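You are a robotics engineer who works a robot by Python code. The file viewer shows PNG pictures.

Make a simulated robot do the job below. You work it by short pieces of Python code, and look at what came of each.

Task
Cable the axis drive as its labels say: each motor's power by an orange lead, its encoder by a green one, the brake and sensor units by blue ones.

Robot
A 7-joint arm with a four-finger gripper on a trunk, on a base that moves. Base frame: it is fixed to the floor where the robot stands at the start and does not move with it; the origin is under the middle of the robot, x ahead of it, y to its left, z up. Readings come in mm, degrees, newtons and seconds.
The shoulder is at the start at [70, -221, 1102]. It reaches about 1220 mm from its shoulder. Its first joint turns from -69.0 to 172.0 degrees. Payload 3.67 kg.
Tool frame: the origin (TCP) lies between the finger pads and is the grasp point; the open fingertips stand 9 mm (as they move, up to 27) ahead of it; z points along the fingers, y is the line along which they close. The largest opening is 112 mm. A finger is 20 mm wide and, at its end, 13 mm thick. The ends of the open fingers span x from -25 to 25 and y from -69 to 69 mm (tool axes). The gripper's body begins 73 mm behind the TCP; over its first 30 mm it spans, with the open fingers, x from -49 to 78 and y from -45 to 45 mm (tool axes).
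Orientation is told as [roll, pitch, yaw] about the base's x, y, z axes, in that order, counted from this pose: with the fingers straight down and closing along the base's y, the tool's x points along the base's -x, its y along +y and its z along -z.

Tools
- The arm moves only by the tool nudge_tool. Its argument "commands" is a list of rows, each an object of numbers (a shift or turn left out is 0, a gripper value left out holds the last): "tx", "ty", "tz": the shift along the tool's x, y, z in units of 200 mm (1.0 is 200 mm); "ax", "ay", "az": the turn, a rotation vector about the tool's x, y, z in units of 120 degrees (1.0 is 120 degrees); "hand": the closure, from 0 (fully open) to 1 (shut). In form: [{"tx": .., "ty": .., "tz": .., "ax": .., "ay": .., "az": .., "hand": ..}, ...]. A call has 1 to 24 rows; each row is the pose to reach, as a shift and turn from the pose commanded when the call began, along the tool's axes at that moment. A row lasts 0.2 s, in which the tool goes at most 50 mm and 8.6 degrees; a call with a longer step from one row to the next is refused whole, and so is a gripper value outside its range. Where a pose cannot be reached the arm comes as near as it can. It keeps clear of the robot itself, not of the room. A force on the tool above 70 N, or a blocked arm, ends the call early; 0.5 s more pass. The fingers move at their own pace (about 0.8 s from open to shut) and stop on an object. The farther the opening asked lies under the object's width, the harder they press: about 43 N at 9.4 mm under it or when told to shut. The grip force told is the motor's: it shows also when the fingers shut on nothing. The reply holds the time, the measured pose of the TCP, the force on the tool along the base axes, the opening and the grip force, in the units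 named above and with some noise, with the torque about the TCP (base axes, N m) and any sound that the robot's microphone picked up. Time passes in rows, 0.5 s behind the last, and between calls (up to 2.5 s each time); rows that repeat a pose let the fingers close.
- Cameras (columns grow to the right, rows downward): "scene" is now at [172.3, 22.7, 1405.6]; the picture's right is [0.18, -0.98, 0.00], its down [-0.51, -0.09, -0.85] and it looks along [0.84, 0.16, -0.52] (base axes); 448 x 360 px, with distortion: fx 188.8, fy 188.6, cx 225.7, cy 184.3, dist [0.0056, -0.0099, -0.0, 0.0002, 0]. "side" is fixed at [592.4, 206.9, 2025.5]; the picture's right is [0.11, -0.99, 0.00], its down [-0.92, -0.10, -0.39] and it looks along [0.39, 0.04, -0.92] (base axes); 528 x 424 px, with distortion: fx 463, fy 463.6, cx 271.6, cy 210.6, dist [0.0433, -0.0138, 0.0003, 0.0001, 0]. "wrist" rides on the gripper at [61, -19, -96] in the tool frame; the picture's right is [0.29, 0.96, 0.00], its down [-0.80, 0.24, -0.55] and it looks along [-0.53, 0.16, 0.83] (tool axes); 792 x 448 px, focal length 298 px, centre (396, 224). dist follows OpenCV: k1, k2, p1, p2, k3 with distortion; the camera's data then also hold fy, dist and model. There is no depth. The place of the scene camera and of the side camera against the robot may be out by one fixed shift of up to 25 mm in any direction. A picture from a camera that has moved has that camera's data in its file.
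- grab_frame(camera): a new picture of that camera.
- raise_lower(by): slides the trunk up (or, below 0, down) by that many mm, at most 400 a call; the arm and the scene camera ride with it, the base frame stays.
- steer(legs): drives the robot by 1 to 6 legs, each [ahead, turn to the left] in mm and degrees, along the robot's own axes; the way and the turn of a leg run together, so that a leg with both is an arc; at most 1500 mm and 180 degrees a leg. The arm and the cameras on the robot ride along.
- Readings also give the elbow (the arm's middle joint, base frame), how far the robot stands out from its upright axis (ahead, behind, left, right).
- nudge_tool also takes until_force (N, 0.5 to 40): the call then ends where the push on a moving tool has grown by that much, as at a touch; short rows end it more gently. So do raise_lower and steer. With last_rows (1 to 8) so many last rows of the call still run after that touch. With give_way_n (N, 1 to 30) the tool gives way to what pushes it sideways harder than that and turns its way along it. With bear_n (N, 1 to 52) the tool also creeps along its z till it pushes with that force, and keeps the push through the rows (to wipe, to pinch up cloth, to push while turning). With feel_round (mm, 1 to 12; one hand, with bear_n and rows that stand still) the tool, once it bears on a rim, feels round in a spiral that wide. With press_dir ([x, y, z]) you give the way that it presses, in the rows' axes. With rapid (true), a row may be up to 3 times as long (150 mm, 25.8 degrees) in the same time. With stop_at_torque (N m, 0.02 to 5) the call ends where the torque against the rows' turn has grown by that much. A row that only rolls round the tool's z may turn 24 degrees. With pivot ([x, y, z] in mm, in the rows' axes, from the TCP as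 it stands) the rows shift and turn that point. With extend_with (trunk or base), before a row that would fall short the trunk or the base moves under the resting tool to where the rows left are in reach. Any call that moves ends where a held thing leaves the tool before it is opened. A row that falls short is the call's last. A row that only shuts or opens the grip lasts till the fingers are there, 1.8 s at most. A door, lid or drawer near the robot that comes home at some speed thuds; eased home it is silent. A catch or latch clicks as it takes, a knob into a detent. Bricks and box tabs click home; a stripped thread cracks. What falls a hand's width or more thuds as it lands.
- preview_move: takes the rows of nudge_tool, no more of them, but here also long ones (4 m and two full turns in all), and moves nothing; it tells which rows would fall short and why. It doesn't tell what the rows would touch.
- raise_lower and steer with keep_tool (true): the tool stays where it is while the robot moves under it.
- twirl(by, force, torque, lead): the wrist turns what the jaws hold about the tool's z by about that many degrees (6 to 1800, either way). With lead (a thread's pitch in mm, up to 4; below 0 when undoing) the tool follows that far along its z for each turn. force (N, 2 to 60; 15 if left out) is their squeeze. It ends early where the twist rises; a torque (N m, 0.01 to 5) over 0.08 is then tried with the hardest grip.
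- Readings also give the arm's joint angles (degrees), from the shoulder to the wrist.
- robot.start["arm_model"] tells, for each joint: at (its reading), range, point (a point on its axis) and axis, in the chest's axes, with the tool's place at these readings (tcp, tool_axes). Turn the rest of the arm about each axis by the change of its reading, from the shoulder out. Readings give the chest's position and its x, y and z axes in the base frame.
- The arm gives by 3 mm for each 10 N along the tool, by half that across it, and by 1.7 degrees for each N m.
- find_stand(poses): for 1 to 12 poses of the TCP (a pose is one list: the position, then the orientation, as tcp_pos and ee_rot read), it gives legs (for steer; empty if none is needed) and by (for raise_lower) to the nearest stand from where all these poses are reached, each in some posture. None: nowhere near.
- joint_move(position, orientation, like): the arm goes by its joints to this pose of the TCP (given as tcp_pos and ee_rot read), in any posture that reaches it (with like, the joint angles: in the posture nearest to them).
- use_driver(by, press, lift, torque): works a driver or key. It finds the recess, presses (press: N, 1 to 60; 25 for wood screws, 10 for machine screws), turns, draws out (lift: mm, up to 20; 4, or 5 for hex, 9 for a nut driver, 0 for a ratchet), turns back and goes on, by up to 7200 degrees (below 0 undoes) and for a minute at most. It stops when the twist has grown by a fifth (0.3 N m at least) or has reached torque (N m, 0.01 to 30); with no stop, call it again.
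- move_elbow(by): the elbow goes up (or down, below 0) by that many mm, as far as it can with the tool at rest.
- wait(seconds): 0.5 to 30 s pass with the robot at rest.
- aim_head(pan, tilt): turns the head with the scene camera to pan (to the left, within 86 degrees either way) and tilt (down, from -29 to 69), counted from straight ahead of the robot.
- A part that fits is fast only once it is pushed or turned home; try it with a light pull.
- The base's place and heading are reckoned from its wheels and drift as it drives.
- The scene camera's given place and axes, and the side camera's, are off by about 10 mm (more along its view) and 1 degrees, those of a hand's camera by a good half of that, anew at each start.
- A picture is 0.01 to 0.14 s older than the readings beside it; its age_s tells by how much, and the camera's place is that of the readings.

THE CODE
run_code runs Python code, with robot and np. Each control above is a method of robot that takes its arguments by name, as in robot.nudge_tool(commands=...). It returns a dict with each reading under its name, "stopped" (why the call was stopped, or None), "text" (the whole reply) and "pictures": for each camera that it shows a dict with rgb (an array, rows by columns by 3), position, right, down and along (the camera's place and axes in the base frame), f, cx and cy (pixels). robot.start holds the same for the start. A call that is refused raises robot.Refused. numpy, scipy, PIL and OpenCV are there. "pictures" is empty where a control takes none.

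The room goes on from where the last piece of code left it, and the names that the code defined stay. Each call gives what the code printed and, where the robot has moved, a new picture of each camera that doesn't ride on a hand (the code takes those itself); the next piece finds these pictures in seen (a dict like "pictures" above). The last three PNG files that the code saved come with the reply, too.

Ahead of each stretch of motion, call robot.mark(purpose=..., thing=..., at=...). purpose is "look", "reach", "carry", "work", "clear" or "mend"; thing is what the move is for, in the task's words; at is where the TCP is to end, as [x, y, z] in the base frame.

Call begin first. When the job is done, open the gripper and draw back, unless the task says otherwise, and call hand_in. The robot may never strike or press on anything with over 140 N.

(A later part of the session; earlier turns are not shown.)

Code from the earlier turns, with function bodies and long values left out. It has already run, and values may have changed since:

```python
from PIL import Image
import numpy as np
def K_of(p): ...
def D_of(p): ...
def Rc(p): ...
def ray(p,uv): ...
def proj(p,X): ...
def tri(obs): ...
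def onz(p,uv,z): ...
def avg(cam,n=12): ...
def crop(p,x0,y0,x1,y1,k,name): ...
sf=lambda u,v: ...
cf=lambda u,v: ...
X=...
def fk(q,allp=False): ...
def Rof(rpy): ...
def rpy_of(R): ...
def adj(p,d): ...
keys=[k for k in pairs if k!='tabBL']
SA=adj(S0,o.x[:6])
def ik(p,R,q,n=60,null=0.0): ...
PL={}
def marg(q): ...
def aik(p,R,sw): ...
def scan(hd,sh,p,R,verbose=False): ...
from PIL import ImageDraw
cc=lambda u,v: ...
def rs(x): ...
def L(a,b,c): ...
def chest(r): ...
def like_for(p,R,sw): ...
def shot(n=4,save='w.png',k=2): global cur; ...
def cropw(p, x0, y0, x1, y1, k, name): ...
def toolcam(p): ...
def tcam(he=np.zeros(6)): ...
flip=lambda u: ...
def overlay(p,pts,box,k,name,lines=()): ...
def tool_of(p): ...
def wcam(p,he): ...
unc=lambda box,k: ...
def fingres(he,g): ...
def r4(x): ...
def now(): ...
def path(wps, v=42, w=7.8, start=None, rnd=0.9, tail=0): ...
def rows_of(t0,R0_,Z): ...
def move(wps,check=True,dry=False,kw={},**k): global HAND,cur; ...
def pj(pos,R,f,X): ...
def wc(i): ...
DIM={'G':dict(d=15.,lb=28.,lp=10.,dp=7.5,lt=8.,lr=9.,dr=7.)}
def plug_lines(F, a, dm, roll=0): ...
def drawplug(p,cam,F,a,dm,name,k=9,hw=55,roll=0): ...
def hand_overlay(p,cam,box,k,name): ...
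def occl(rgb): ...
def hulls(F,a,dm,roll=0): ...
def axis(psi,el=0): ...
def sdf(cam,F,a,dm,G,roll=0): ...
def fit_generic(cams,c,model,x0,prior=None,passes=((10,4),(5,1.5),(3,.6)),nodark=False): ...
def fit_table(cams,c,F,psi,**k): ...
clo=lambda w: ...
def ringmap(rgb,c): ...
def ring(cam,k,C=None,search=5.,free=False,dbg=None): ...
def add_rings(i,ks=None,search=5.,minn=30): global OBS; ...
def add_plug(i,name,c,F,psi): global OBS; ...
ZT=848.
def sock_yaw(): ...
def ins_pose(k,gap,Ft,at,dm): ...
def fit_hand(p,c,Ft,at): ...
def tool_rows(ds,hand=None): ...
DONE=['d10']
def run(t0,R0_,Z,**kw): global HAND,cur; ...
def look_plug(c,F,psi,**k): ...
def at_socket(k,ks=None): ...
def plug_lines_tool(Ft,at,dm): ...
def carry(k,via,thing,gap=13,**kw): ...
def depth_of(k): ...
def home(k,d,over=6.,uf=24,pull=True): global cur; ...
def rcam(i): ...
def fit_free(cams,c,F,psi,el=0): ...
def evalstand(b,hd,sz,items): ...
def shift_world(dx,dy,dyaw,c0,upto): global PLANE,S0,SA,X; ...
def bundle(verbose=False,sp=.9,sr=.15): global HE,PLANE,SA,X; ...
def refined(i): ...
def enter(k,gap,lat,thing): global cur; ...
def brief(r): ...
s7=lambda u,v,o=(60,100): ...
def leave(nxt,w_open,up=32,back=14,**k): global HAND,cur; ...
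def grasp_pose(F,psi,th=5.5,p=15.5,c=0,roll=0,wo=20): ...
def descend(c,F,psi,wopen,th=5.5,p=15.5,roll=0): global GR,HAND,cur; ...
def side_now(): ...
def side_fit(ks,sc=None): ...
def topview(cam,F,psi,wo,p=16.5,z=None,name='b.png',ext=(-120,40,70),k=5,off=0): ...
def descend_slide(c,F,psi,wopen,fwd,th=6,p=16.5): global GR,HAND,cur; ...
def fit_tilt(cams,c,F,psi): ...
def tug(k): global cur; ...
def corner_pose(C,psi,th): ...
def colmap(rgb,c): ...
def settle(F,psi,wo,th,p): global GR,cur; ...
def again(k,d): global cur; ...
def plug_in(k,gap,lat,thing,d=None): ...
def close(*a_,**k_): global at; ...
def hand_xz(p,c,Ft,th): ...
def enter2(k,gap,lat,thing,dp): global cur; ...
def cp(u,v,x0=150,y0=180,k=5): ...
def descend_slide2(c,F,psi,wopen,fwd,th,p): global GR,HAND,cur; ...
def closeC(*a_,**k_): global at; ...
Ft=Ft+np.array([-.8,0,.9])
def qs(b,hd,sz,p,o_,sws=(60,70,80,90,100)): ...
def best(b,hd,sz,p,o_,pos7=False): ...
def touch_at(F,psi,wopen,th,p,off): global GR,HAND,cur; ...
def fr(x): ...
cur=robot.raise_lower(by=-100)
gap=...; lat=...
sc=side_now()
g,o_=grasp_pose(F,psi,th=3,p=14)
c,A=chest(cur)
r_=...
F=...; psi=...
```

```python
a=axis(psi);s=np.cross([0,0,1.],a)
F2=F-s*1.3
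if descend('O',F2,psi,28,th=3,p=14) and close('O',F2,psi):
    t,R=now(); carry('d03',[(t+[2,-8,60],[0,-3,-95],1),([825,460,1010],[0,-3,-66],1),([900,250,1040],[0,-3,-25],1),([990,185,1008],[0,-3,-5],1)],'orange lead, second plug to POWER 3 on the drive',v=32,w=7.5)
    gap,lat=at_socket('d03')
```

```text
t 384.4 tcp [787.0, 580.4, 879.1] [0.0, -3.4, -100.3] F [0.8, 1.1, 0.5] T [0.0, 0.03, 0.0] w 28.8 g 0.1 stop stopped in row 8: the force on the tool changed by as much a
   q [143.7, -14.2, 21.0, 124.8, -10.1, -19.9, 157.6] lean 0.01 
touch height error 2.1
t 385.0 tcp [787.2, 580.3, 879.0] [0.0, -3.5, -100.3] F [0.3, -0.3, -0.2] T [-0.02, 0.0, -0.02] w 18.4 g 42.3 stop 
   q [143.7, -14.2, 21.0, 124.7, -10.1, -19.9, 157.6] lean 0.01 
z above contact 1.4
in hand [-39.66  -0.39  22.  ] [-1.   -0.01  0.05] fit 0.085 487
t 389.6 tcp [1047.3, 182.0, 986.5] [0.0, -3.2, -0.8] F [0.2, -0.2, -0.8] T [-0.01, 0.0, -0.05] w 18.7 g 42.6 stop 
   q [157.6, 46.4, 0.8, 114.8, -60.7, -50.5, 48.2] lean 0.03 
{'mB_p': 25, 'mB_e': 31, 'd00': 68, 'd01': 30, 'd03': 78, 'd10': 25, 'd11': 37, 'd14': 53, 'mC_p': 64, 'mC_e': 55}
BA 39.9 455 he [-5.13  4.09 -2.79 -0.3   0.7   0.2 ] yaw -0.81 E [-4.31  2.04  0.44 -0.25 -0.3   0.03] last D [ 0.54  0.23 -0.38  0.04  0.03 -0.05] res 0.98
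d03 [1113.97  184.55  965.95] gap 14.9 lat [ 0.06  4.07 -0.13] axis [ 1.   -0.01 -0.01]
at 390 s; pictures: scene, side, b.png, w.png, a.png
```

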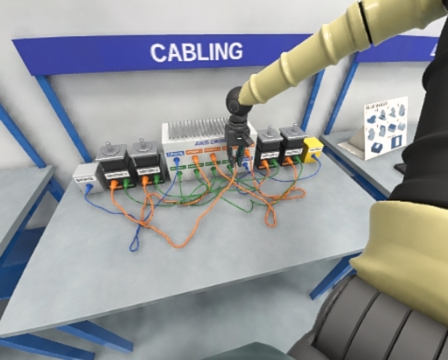

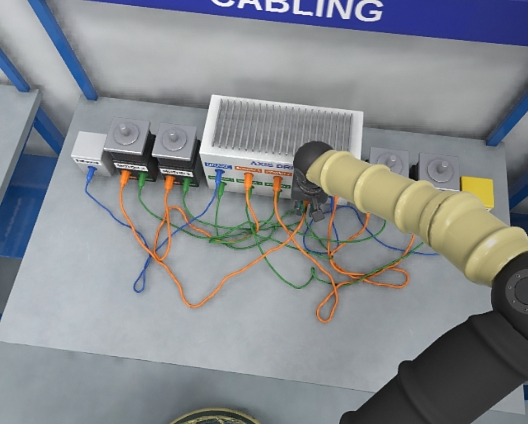

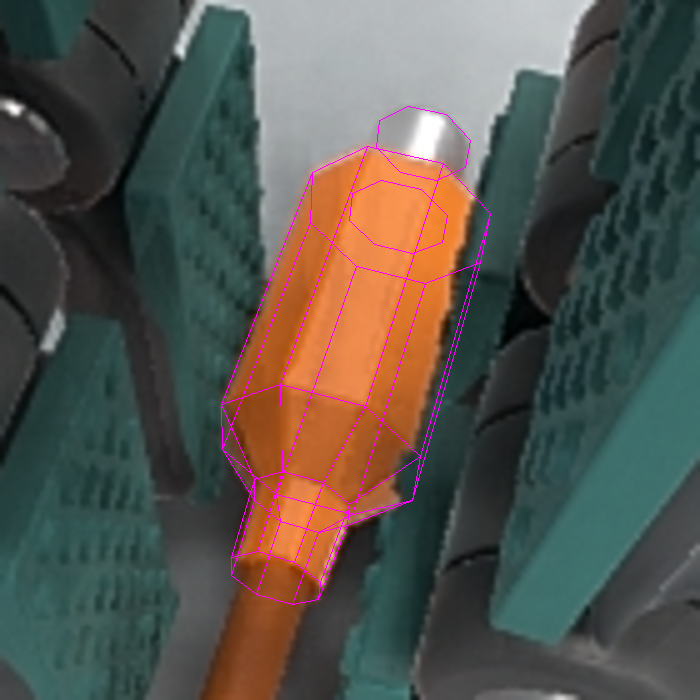

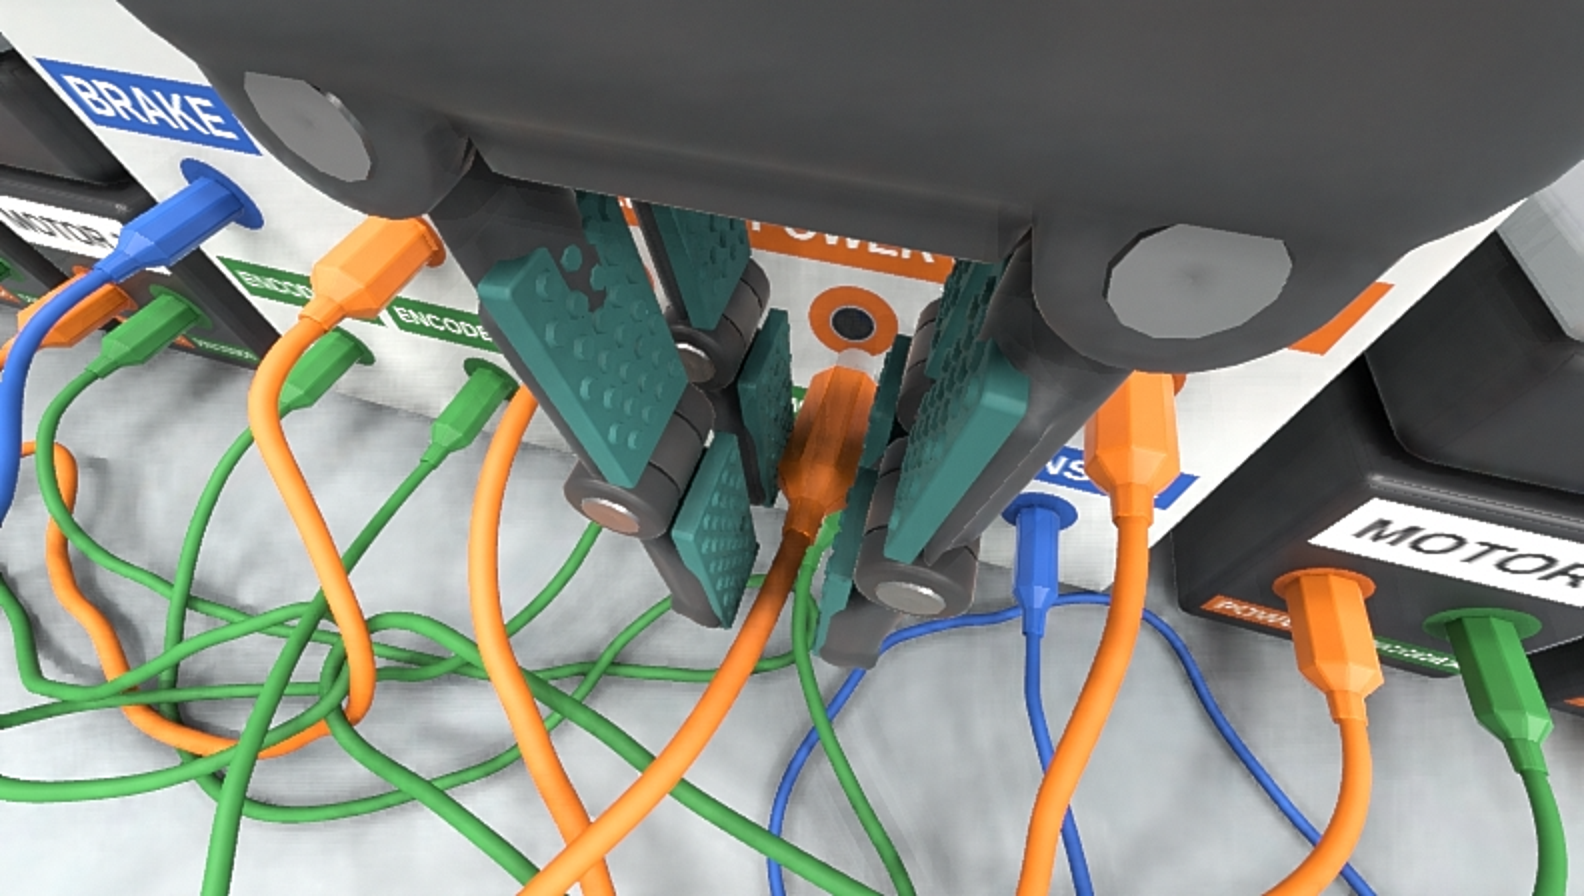

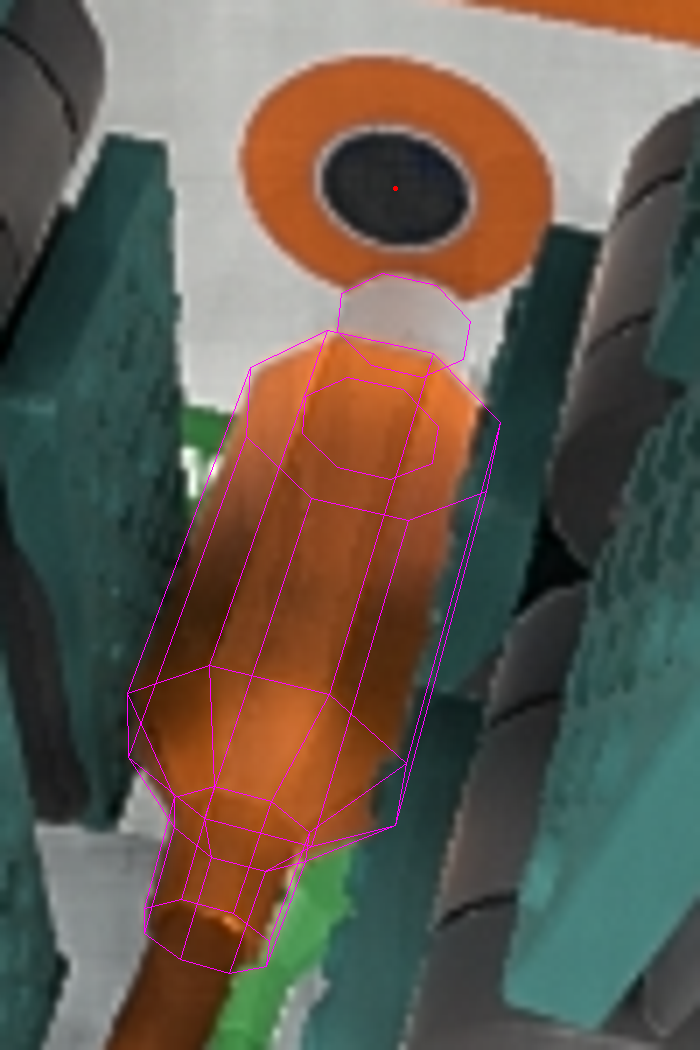

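```python
plug_in('d03',gap,lat+np.array([0,0.2,.3]),'orange plug into POWER 3 on the drive')
print(len(DONE),DONE)
```

```text
t 391.4 tcp [1059.7, 187.8, 984.5] [0.1, -2.9, -0.9] F [-2.9, -0.5, 0.7] T [-0.02, 0.08, -0.04] w 18.7 g 42.8 stop stopped in row 7: the force on the tool changed by as much a
   q [155.4, 46.0, 2.5, 112.8, -59.9, -51.0, 47.7] lean 0.03 
depth -1.8 [ 0.04  3.13 -2.01]
ON RIM
19 ['d10', 'mB_e', 'd14', 'sens', 'd13', 'mC_e', 'mC_p', 'd04', 'd12', 'mA_e', 'mD_p', 'd02', 'd11', 'mD_e', 'mB_p', 'd01', 'd00', 'brakeU', 'mA_p']
at 391 s; pictures: scene, side, w.png, a.png
```

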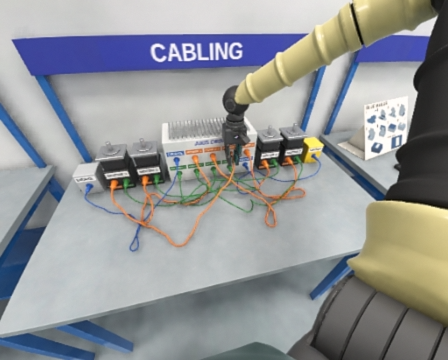

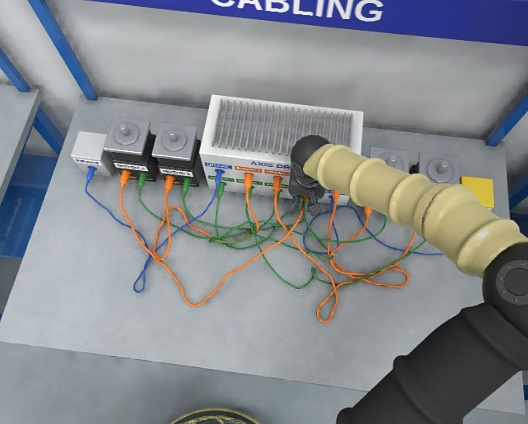

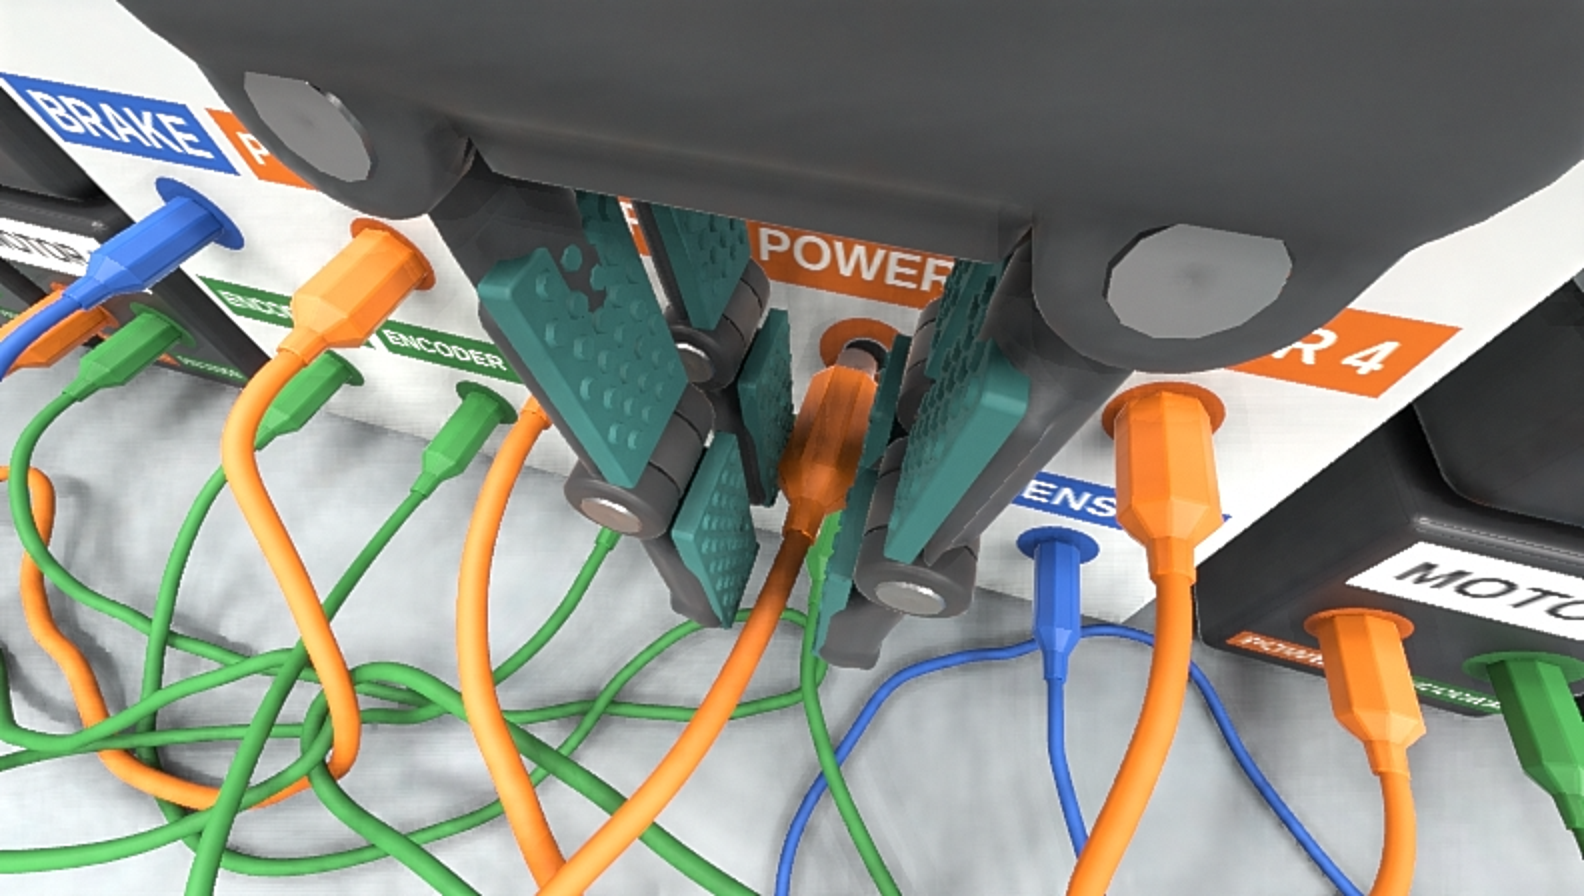

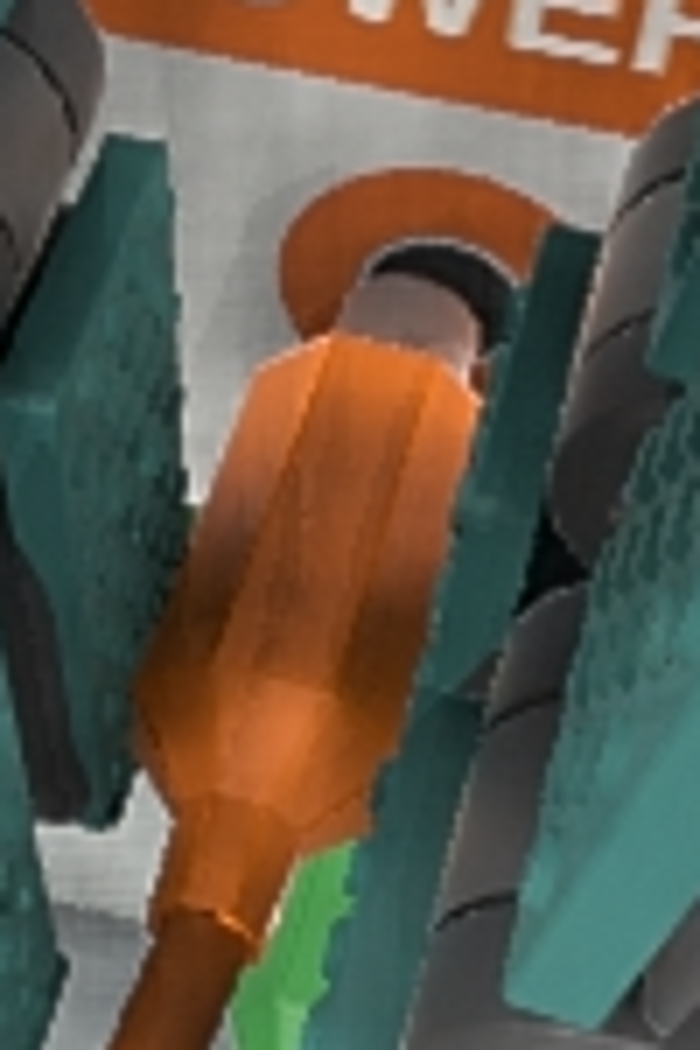

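```python
gap,lat=at_socket('d03');print(cur['contact_force'])
```

```text
{'mB_p': 23, 'mB_e': 32, 'd00': 69, 'd01': 63, 'd03': 41, 'd04': 63, 'd11': 40, 'd14': 73, 'mC_p': 56, 'mC_e': 31}
BA 42.2 475 he [-5.15  4.08 -2.8  -0.3   0.72  0.19] yaw -0.76 E [-4.02  2.31  0.47  0.08  0.04  0.06] last D [-0.51 -0.8   0.9   0.01  0.07 -0.04] res 0.42
d03 [1114.3   184.9   965.93] gap 1.8 lat [-0.03 -2.59  1.63] axis [ 1.   -0.01 -0.01]
[-2.9, -0.5, 0.7]
at 391 s; pictures: w.png, a.png
```

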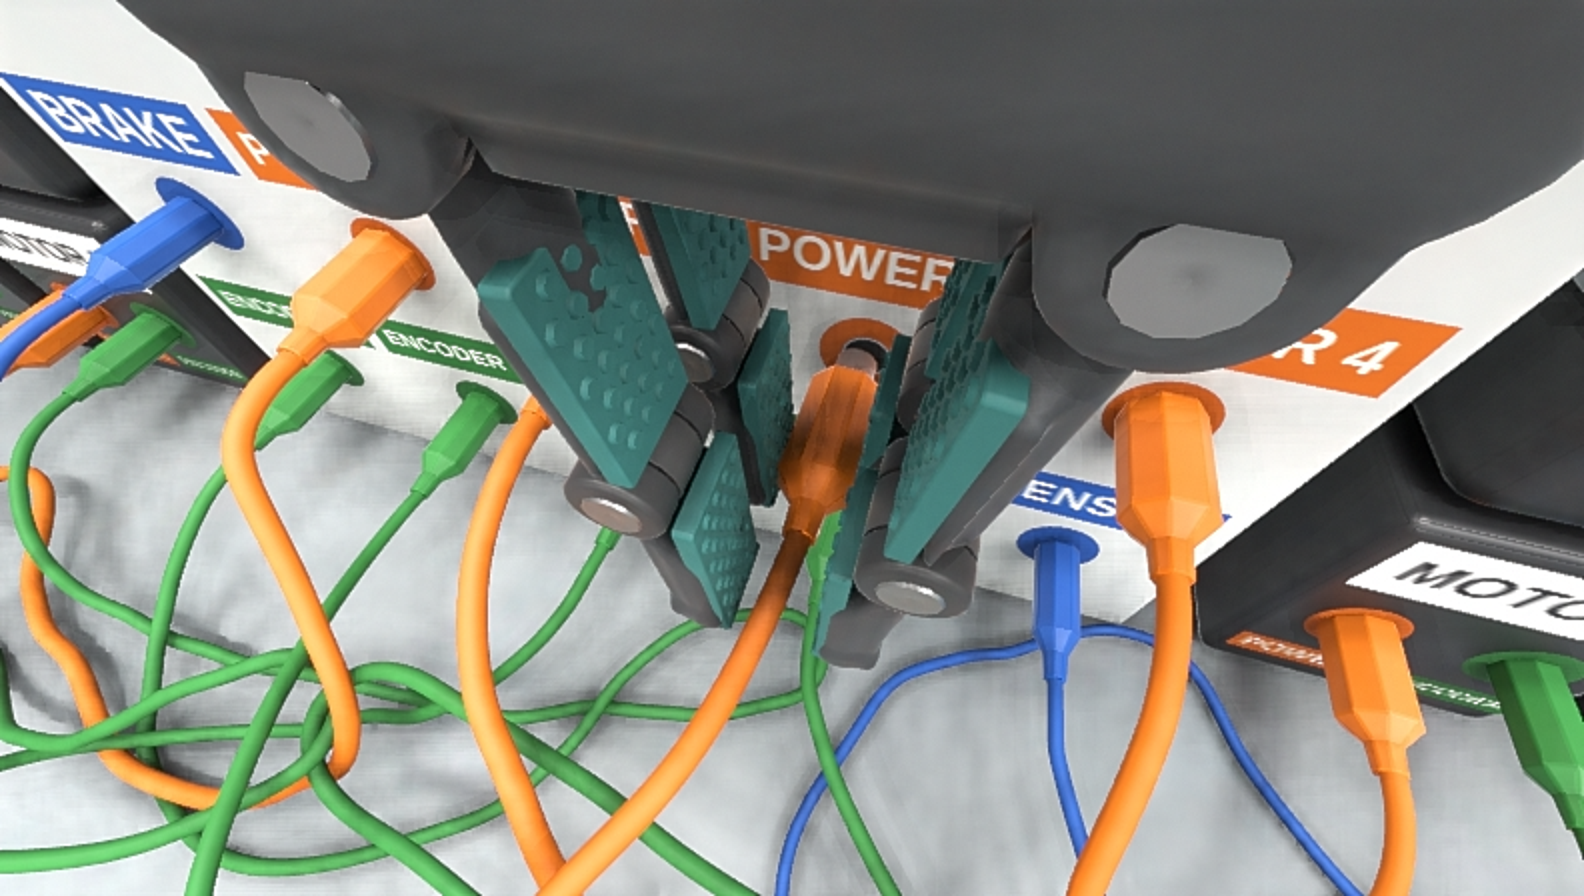

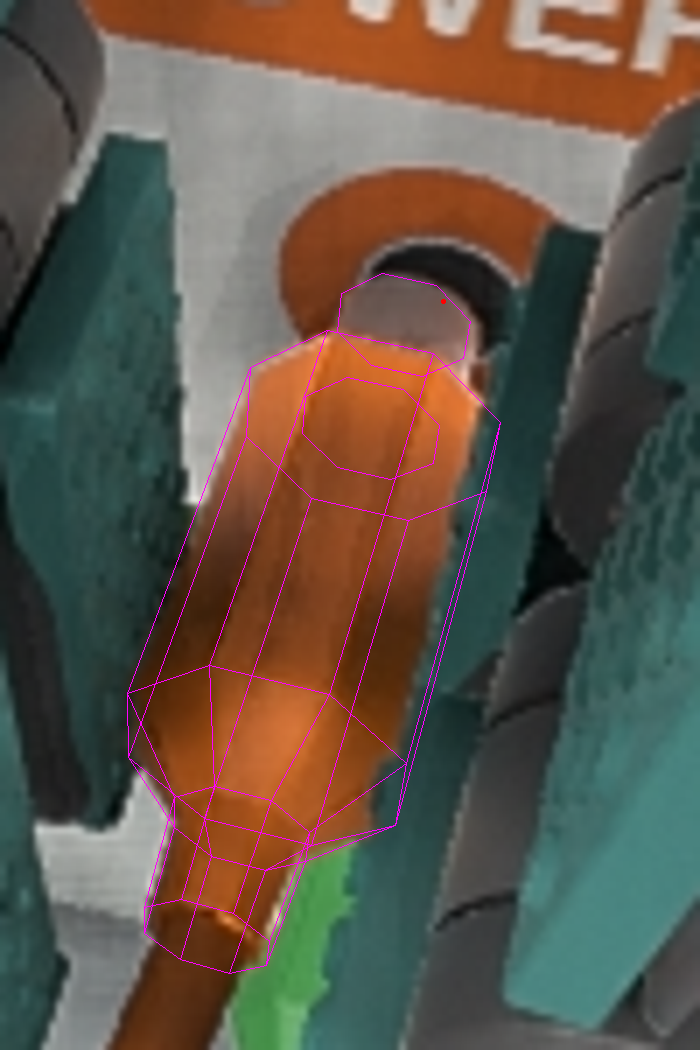

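```python
Ft=Ft+np.array([-1.2,-.3,1.2])
n_=axis(sock_yaw());R=now()[1];up=np.array([0,-2.2,2.7])
robot.mark(purpose='work',thing='orange plug into POWER 3 on the drive',at=[1073.,185.,988.])
cur=robot.nudge_tool(commands=tool_rows([R.T@(n_*-2.4+up*.4),R.T@(n_*-2.4+up)]));brief(cur)
cur=robot.nudge_tool(commands=tool_rows([R.T@(n_*s) for s in np.arange(1.3,12,1.6)]),until_force=9);brief(cur)
d,l,R=depth_of('d03');print(d,l)
plug_in('d03',0,0,'',d=d)
print(len(DONE))
```

```text
t 392.2 tcp [1059.9, 185.1, 987.7] [0.2, -3.1, -0.8] F [-0.6, -0.5, -0.2] T [0.03, -0.01, -0.05] w 18.7 g 42.7 stop 
   q [156.2, 46.2, 2.1, 113.1, -59.9, -51.1, 47.5] lean 0.04 
t 393.9 tcp [1067.4, 185.6, 987.8] [0.2, -2.7, -1.1] F [-8.8, -2.5, -1.3] T [-0.06, 0.22, -0.14] w 18.7 g 43.0 stop 
   q [155.1, 46.0, 2.8, 111.6, -59.0, -51.7, 46.6] lean 0.04 
5.1114641077617575 [ 0.    0.28 -0.64]
t 395.6 tcp [1074.1, 185.4, 988.2] [0.1, -1.9, -0.8] F [-29.3, 2.1, -2.4] T [0.02, 0.6, 0.07] w 18.4 g 42.9 stop 
   q [153.9, 46.0, 3.5, 110.1, -57.9, -52.6, 45.1] lean 0.09 ['heard: snap']
depth 12.3 [ 0.    0.03 -0.22] snap True
t 396.4 tcp [1073.4, 185.7, 986.1] [0.2, -3.2, -0.8] F [8.1, -0.1, -2.8] T [0.02, -0.02, -0.01] w 18.4 g 43.1 stop 
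   q [155.0, 46.1, 2.8, 111.4, -59.5, -51.3, 46.5] lean 0.07 
pull 8.1 depth 12.1
seated True
20
at 396 s; pictures: scene, side, a.png
```

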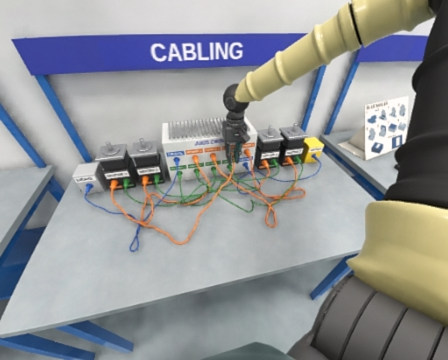

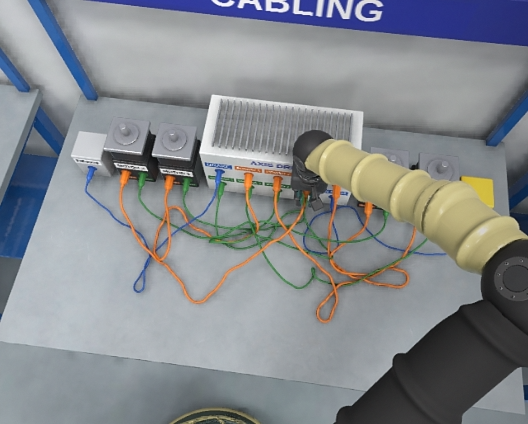

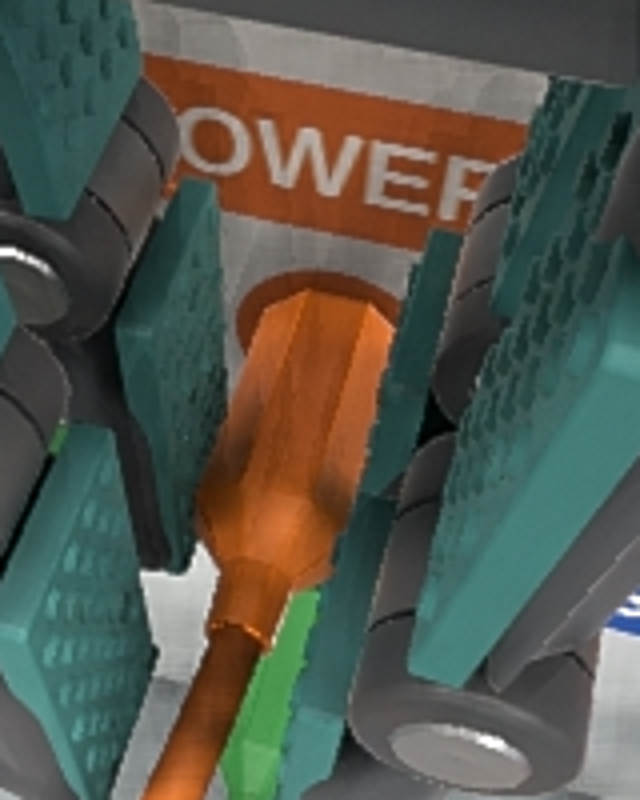

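```python
robot.mark(purpose='clear',thing='orange lead, hand clear of the drive',at=[830.,190.,1090.])
r_=leave([([1040,186,1050],[0,-5,-1],clo(28)),([930,188,1080],[0,-16,-1],0.),([830,190,1090],[0,-28,-1],0.)],28,v=36,w=6)
W=shot(1)
sc=side_now();crop(sc,60,140,290,240,6,'a.png');crop(sc,270,150,500,250,6,'b.png')
```

```text
PREVIEW would fall short: row 9, 10, 11 (row 9: joint 1, 4 at its end (1 is at the shoulder); short by 13.0 mm and 2.0 degrees; the last pose is in reach with the trunk moved by -150.0 mm; with extend_with the robot looks for a place from which the rows are in reach)
at 396 s; pictures: scene, side, w.png, a.png, b.png
```

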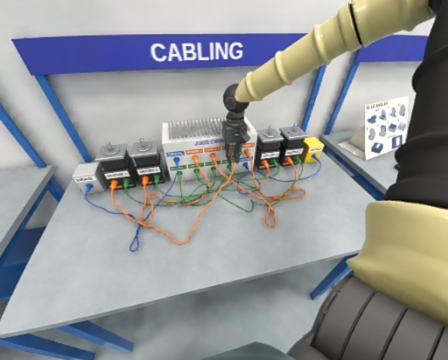

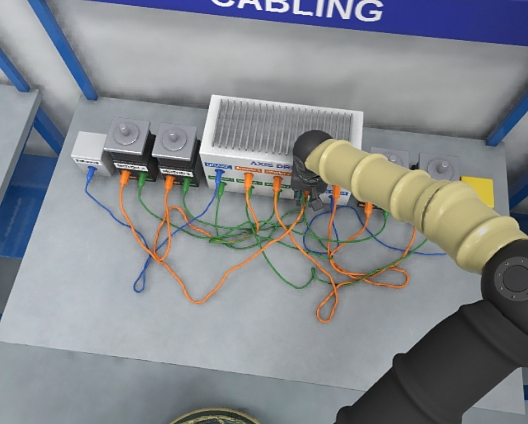

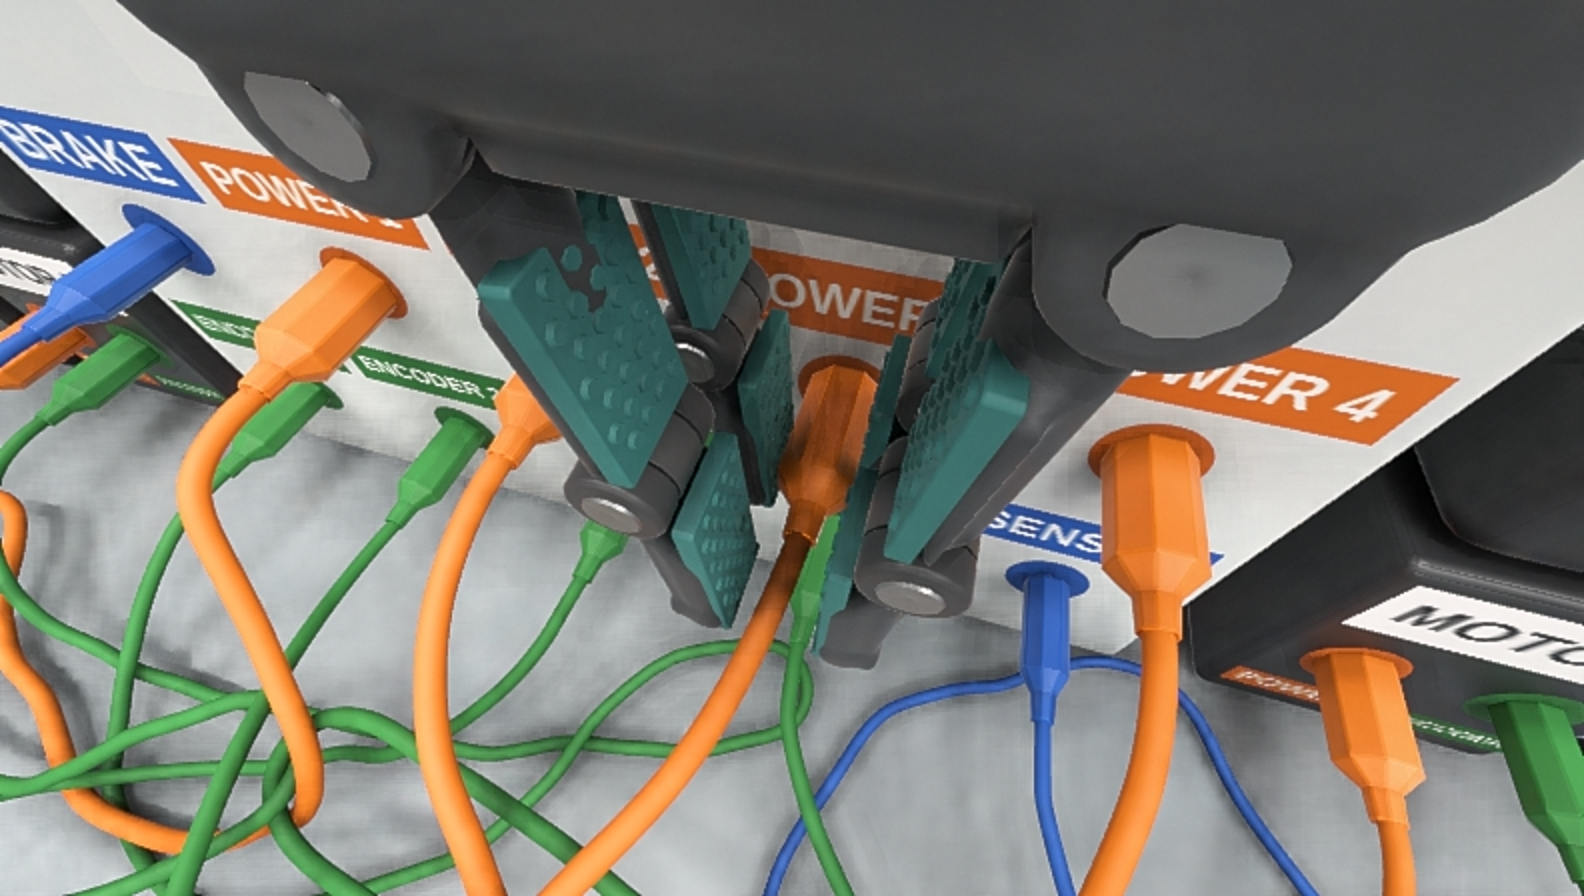

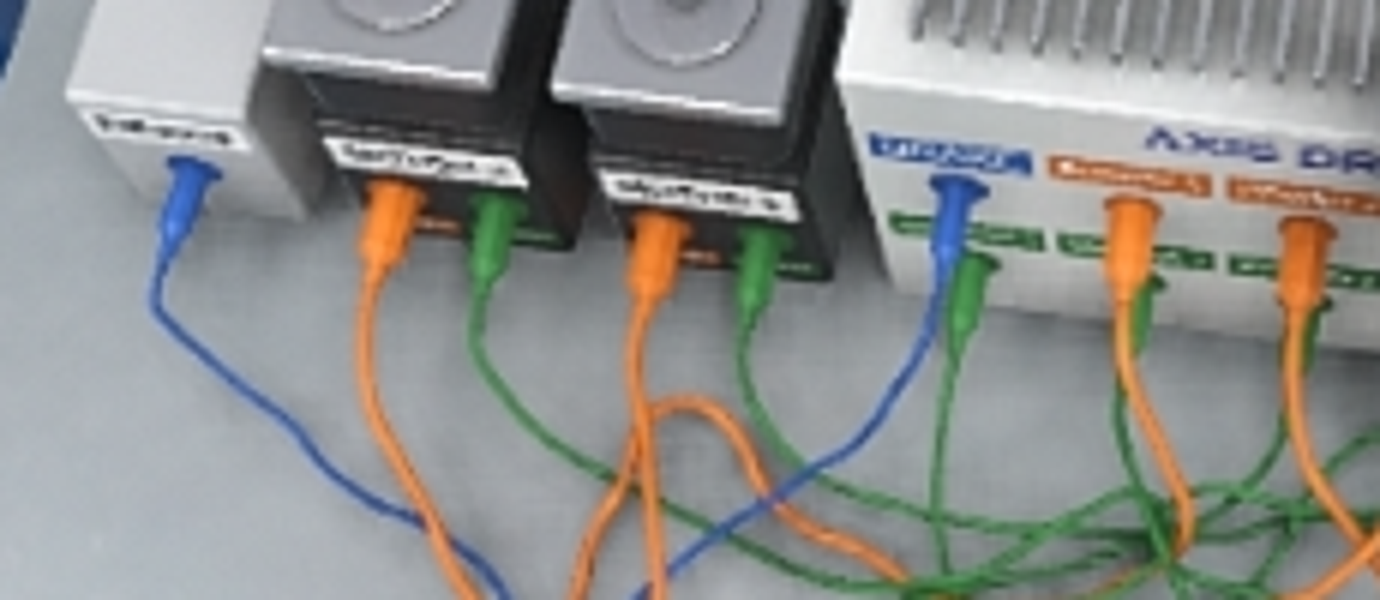

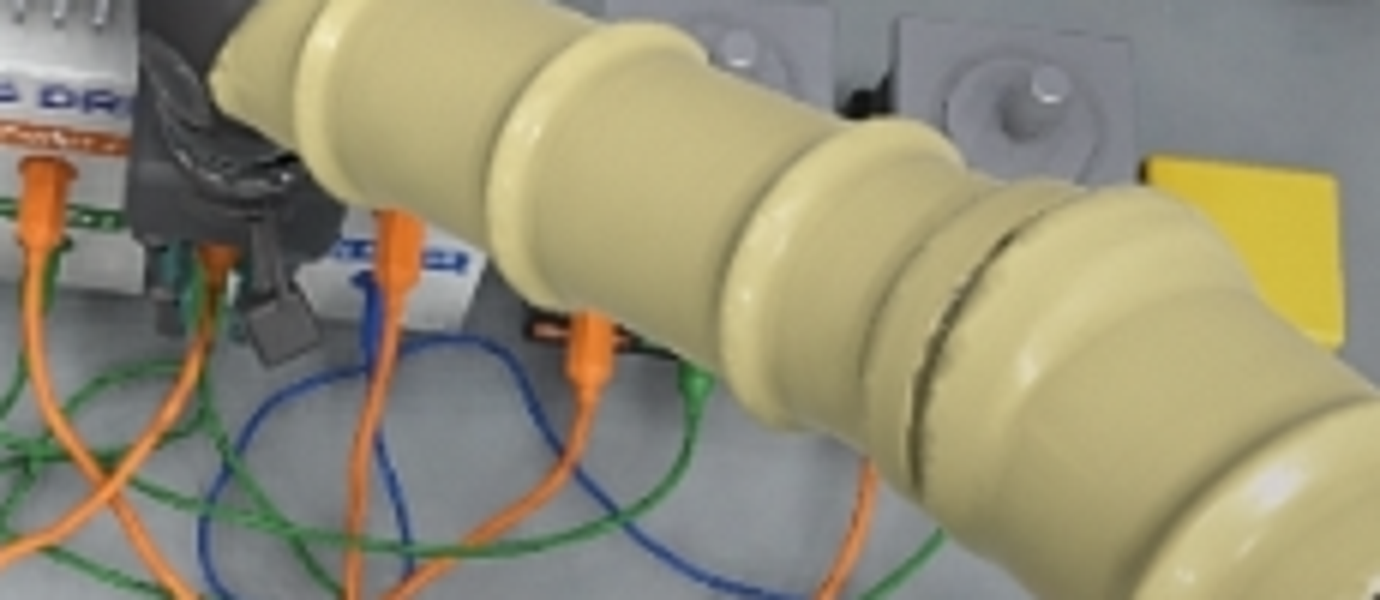

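```python
robot.mark(purpose='clear',thing='orange lead, hand clear of the drive',at=[905.,290.,1065.])
r_=leave([([1040,188,1048],[0,-4,-1],clo(28)),([970,235,1062],[0,-9,-1],0.),([905,290,1065],[0,-14,-1],0.)],28,v=32,w=6)
W=shot(1)
sc=side_now();crop(sc,60,130,510,340,3,'a.png')
S=robot.grab_frame(camera='scene')['pictures']['scene'];crop(S,60,110,340,260,5,'b.png')
```

```text
t 398.8 tcp [899.4, 289.2, 1067.5] [-0.2, -14.2, -0.9] F [0.0, 0.2, 0.0] T [-0.02, -0.03, 0.01] w 111.9 g 0.1 stop 
   q [169.3, 41.8, 10.7, 137.2, -73.6, -51.2, 79.8] lean 0.04
at 399 s; pictures: scene, side, w.png, a.png, b.png
```

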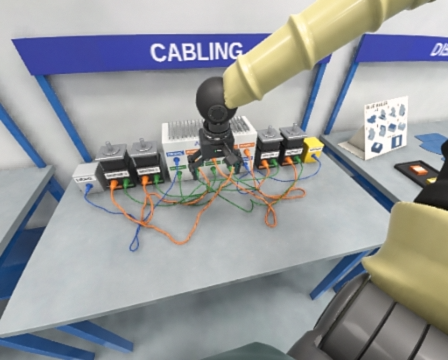

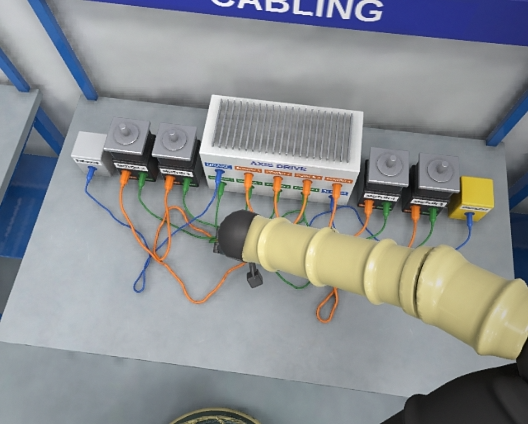

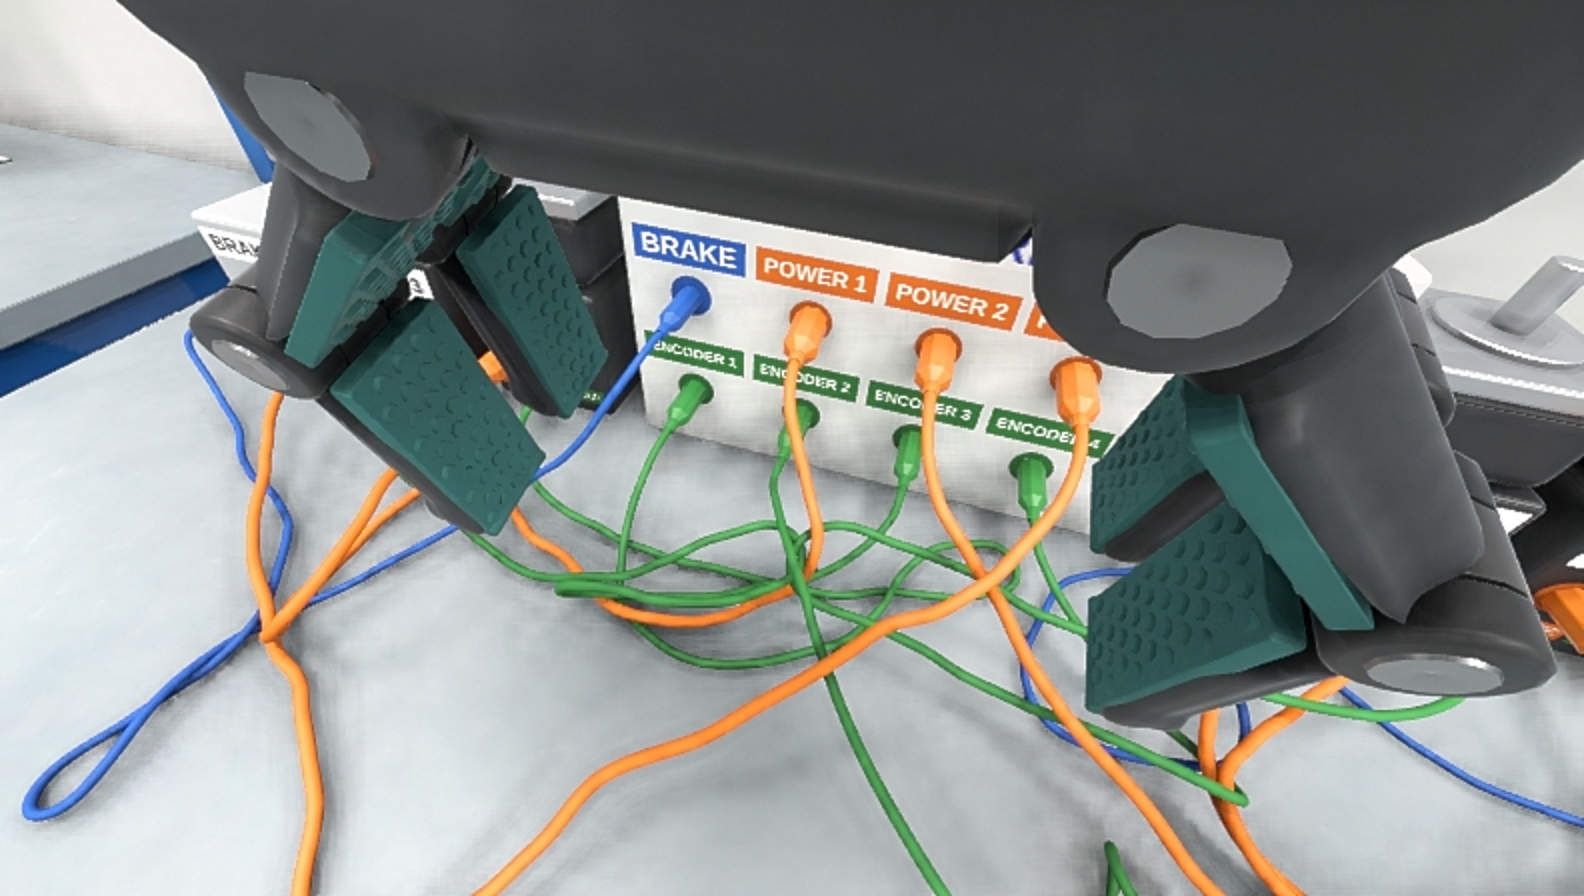

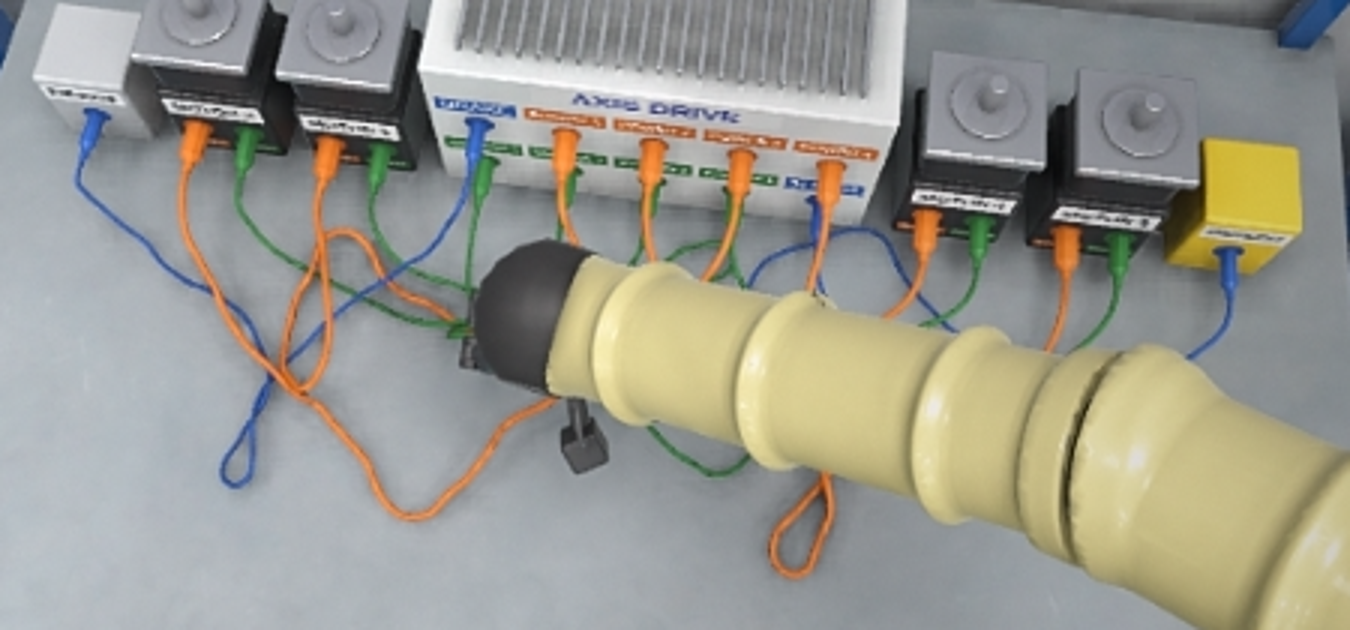

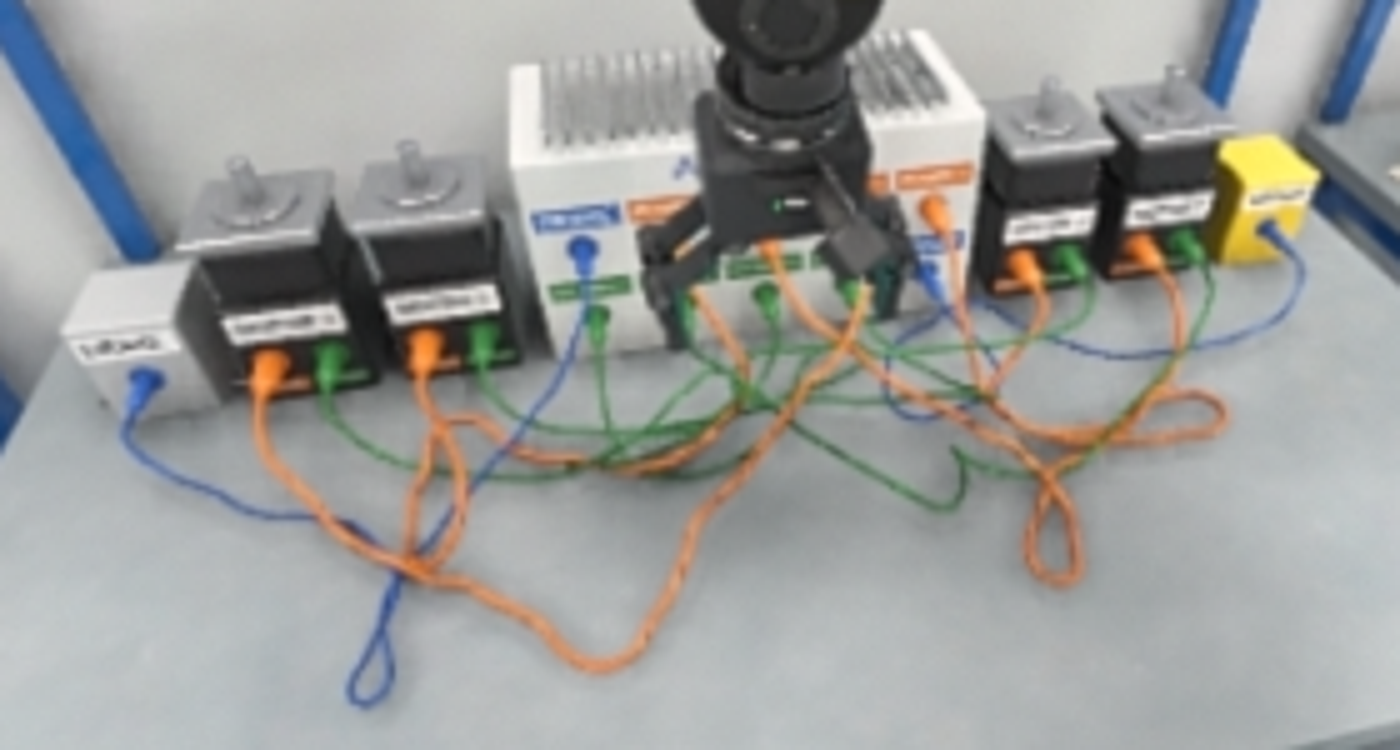

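```python
sc=side_now();n_=axis(sock_yaw())
col=lambda k:'B' if k in('brakeU','sens','d00','d14') else 'O' if (k.endswith('_p') or k[:2]=='d0') else 'G'
tiles=[]
for k in keys[:20]:
    dm=DIM[col(k)];u=proj(sc,X[k]-n_*20);x0,y0=int(u[0])-13,int(u[1])-15;K=9
    im=Image.fromarray(sc['rgb'][y0:y0+30,x0:x0+26]).resize((26*K,30*K),Image.BICUBIC);d=ImageDraw.Draw(im)
    for l in (0,dm['lb'],dm['lb']+dm['lt']+dm['lr']):
        r=dm['d']/2 if l<=dm['lb'] else dm['dr']/2
        P=np.array([X[k]-n_*l+[0,r*np.cos(a),r*np.sin(a)] for a in np.linspace(0,2*np.pi,17)])
        d.line([tuple((proj(sc,p)-[x0,y0]+.5)*K) for p in P],fill='magenta')
    d.text((3,3),k,fill='red');tiles.append(np.array(im))
Image.fromarray(np.vstack([np.hstack(tiles[i:i+5]) for i in range(0,20,5)])).save('a.png')
```

```text
at 399 s; pictures: a.png
```

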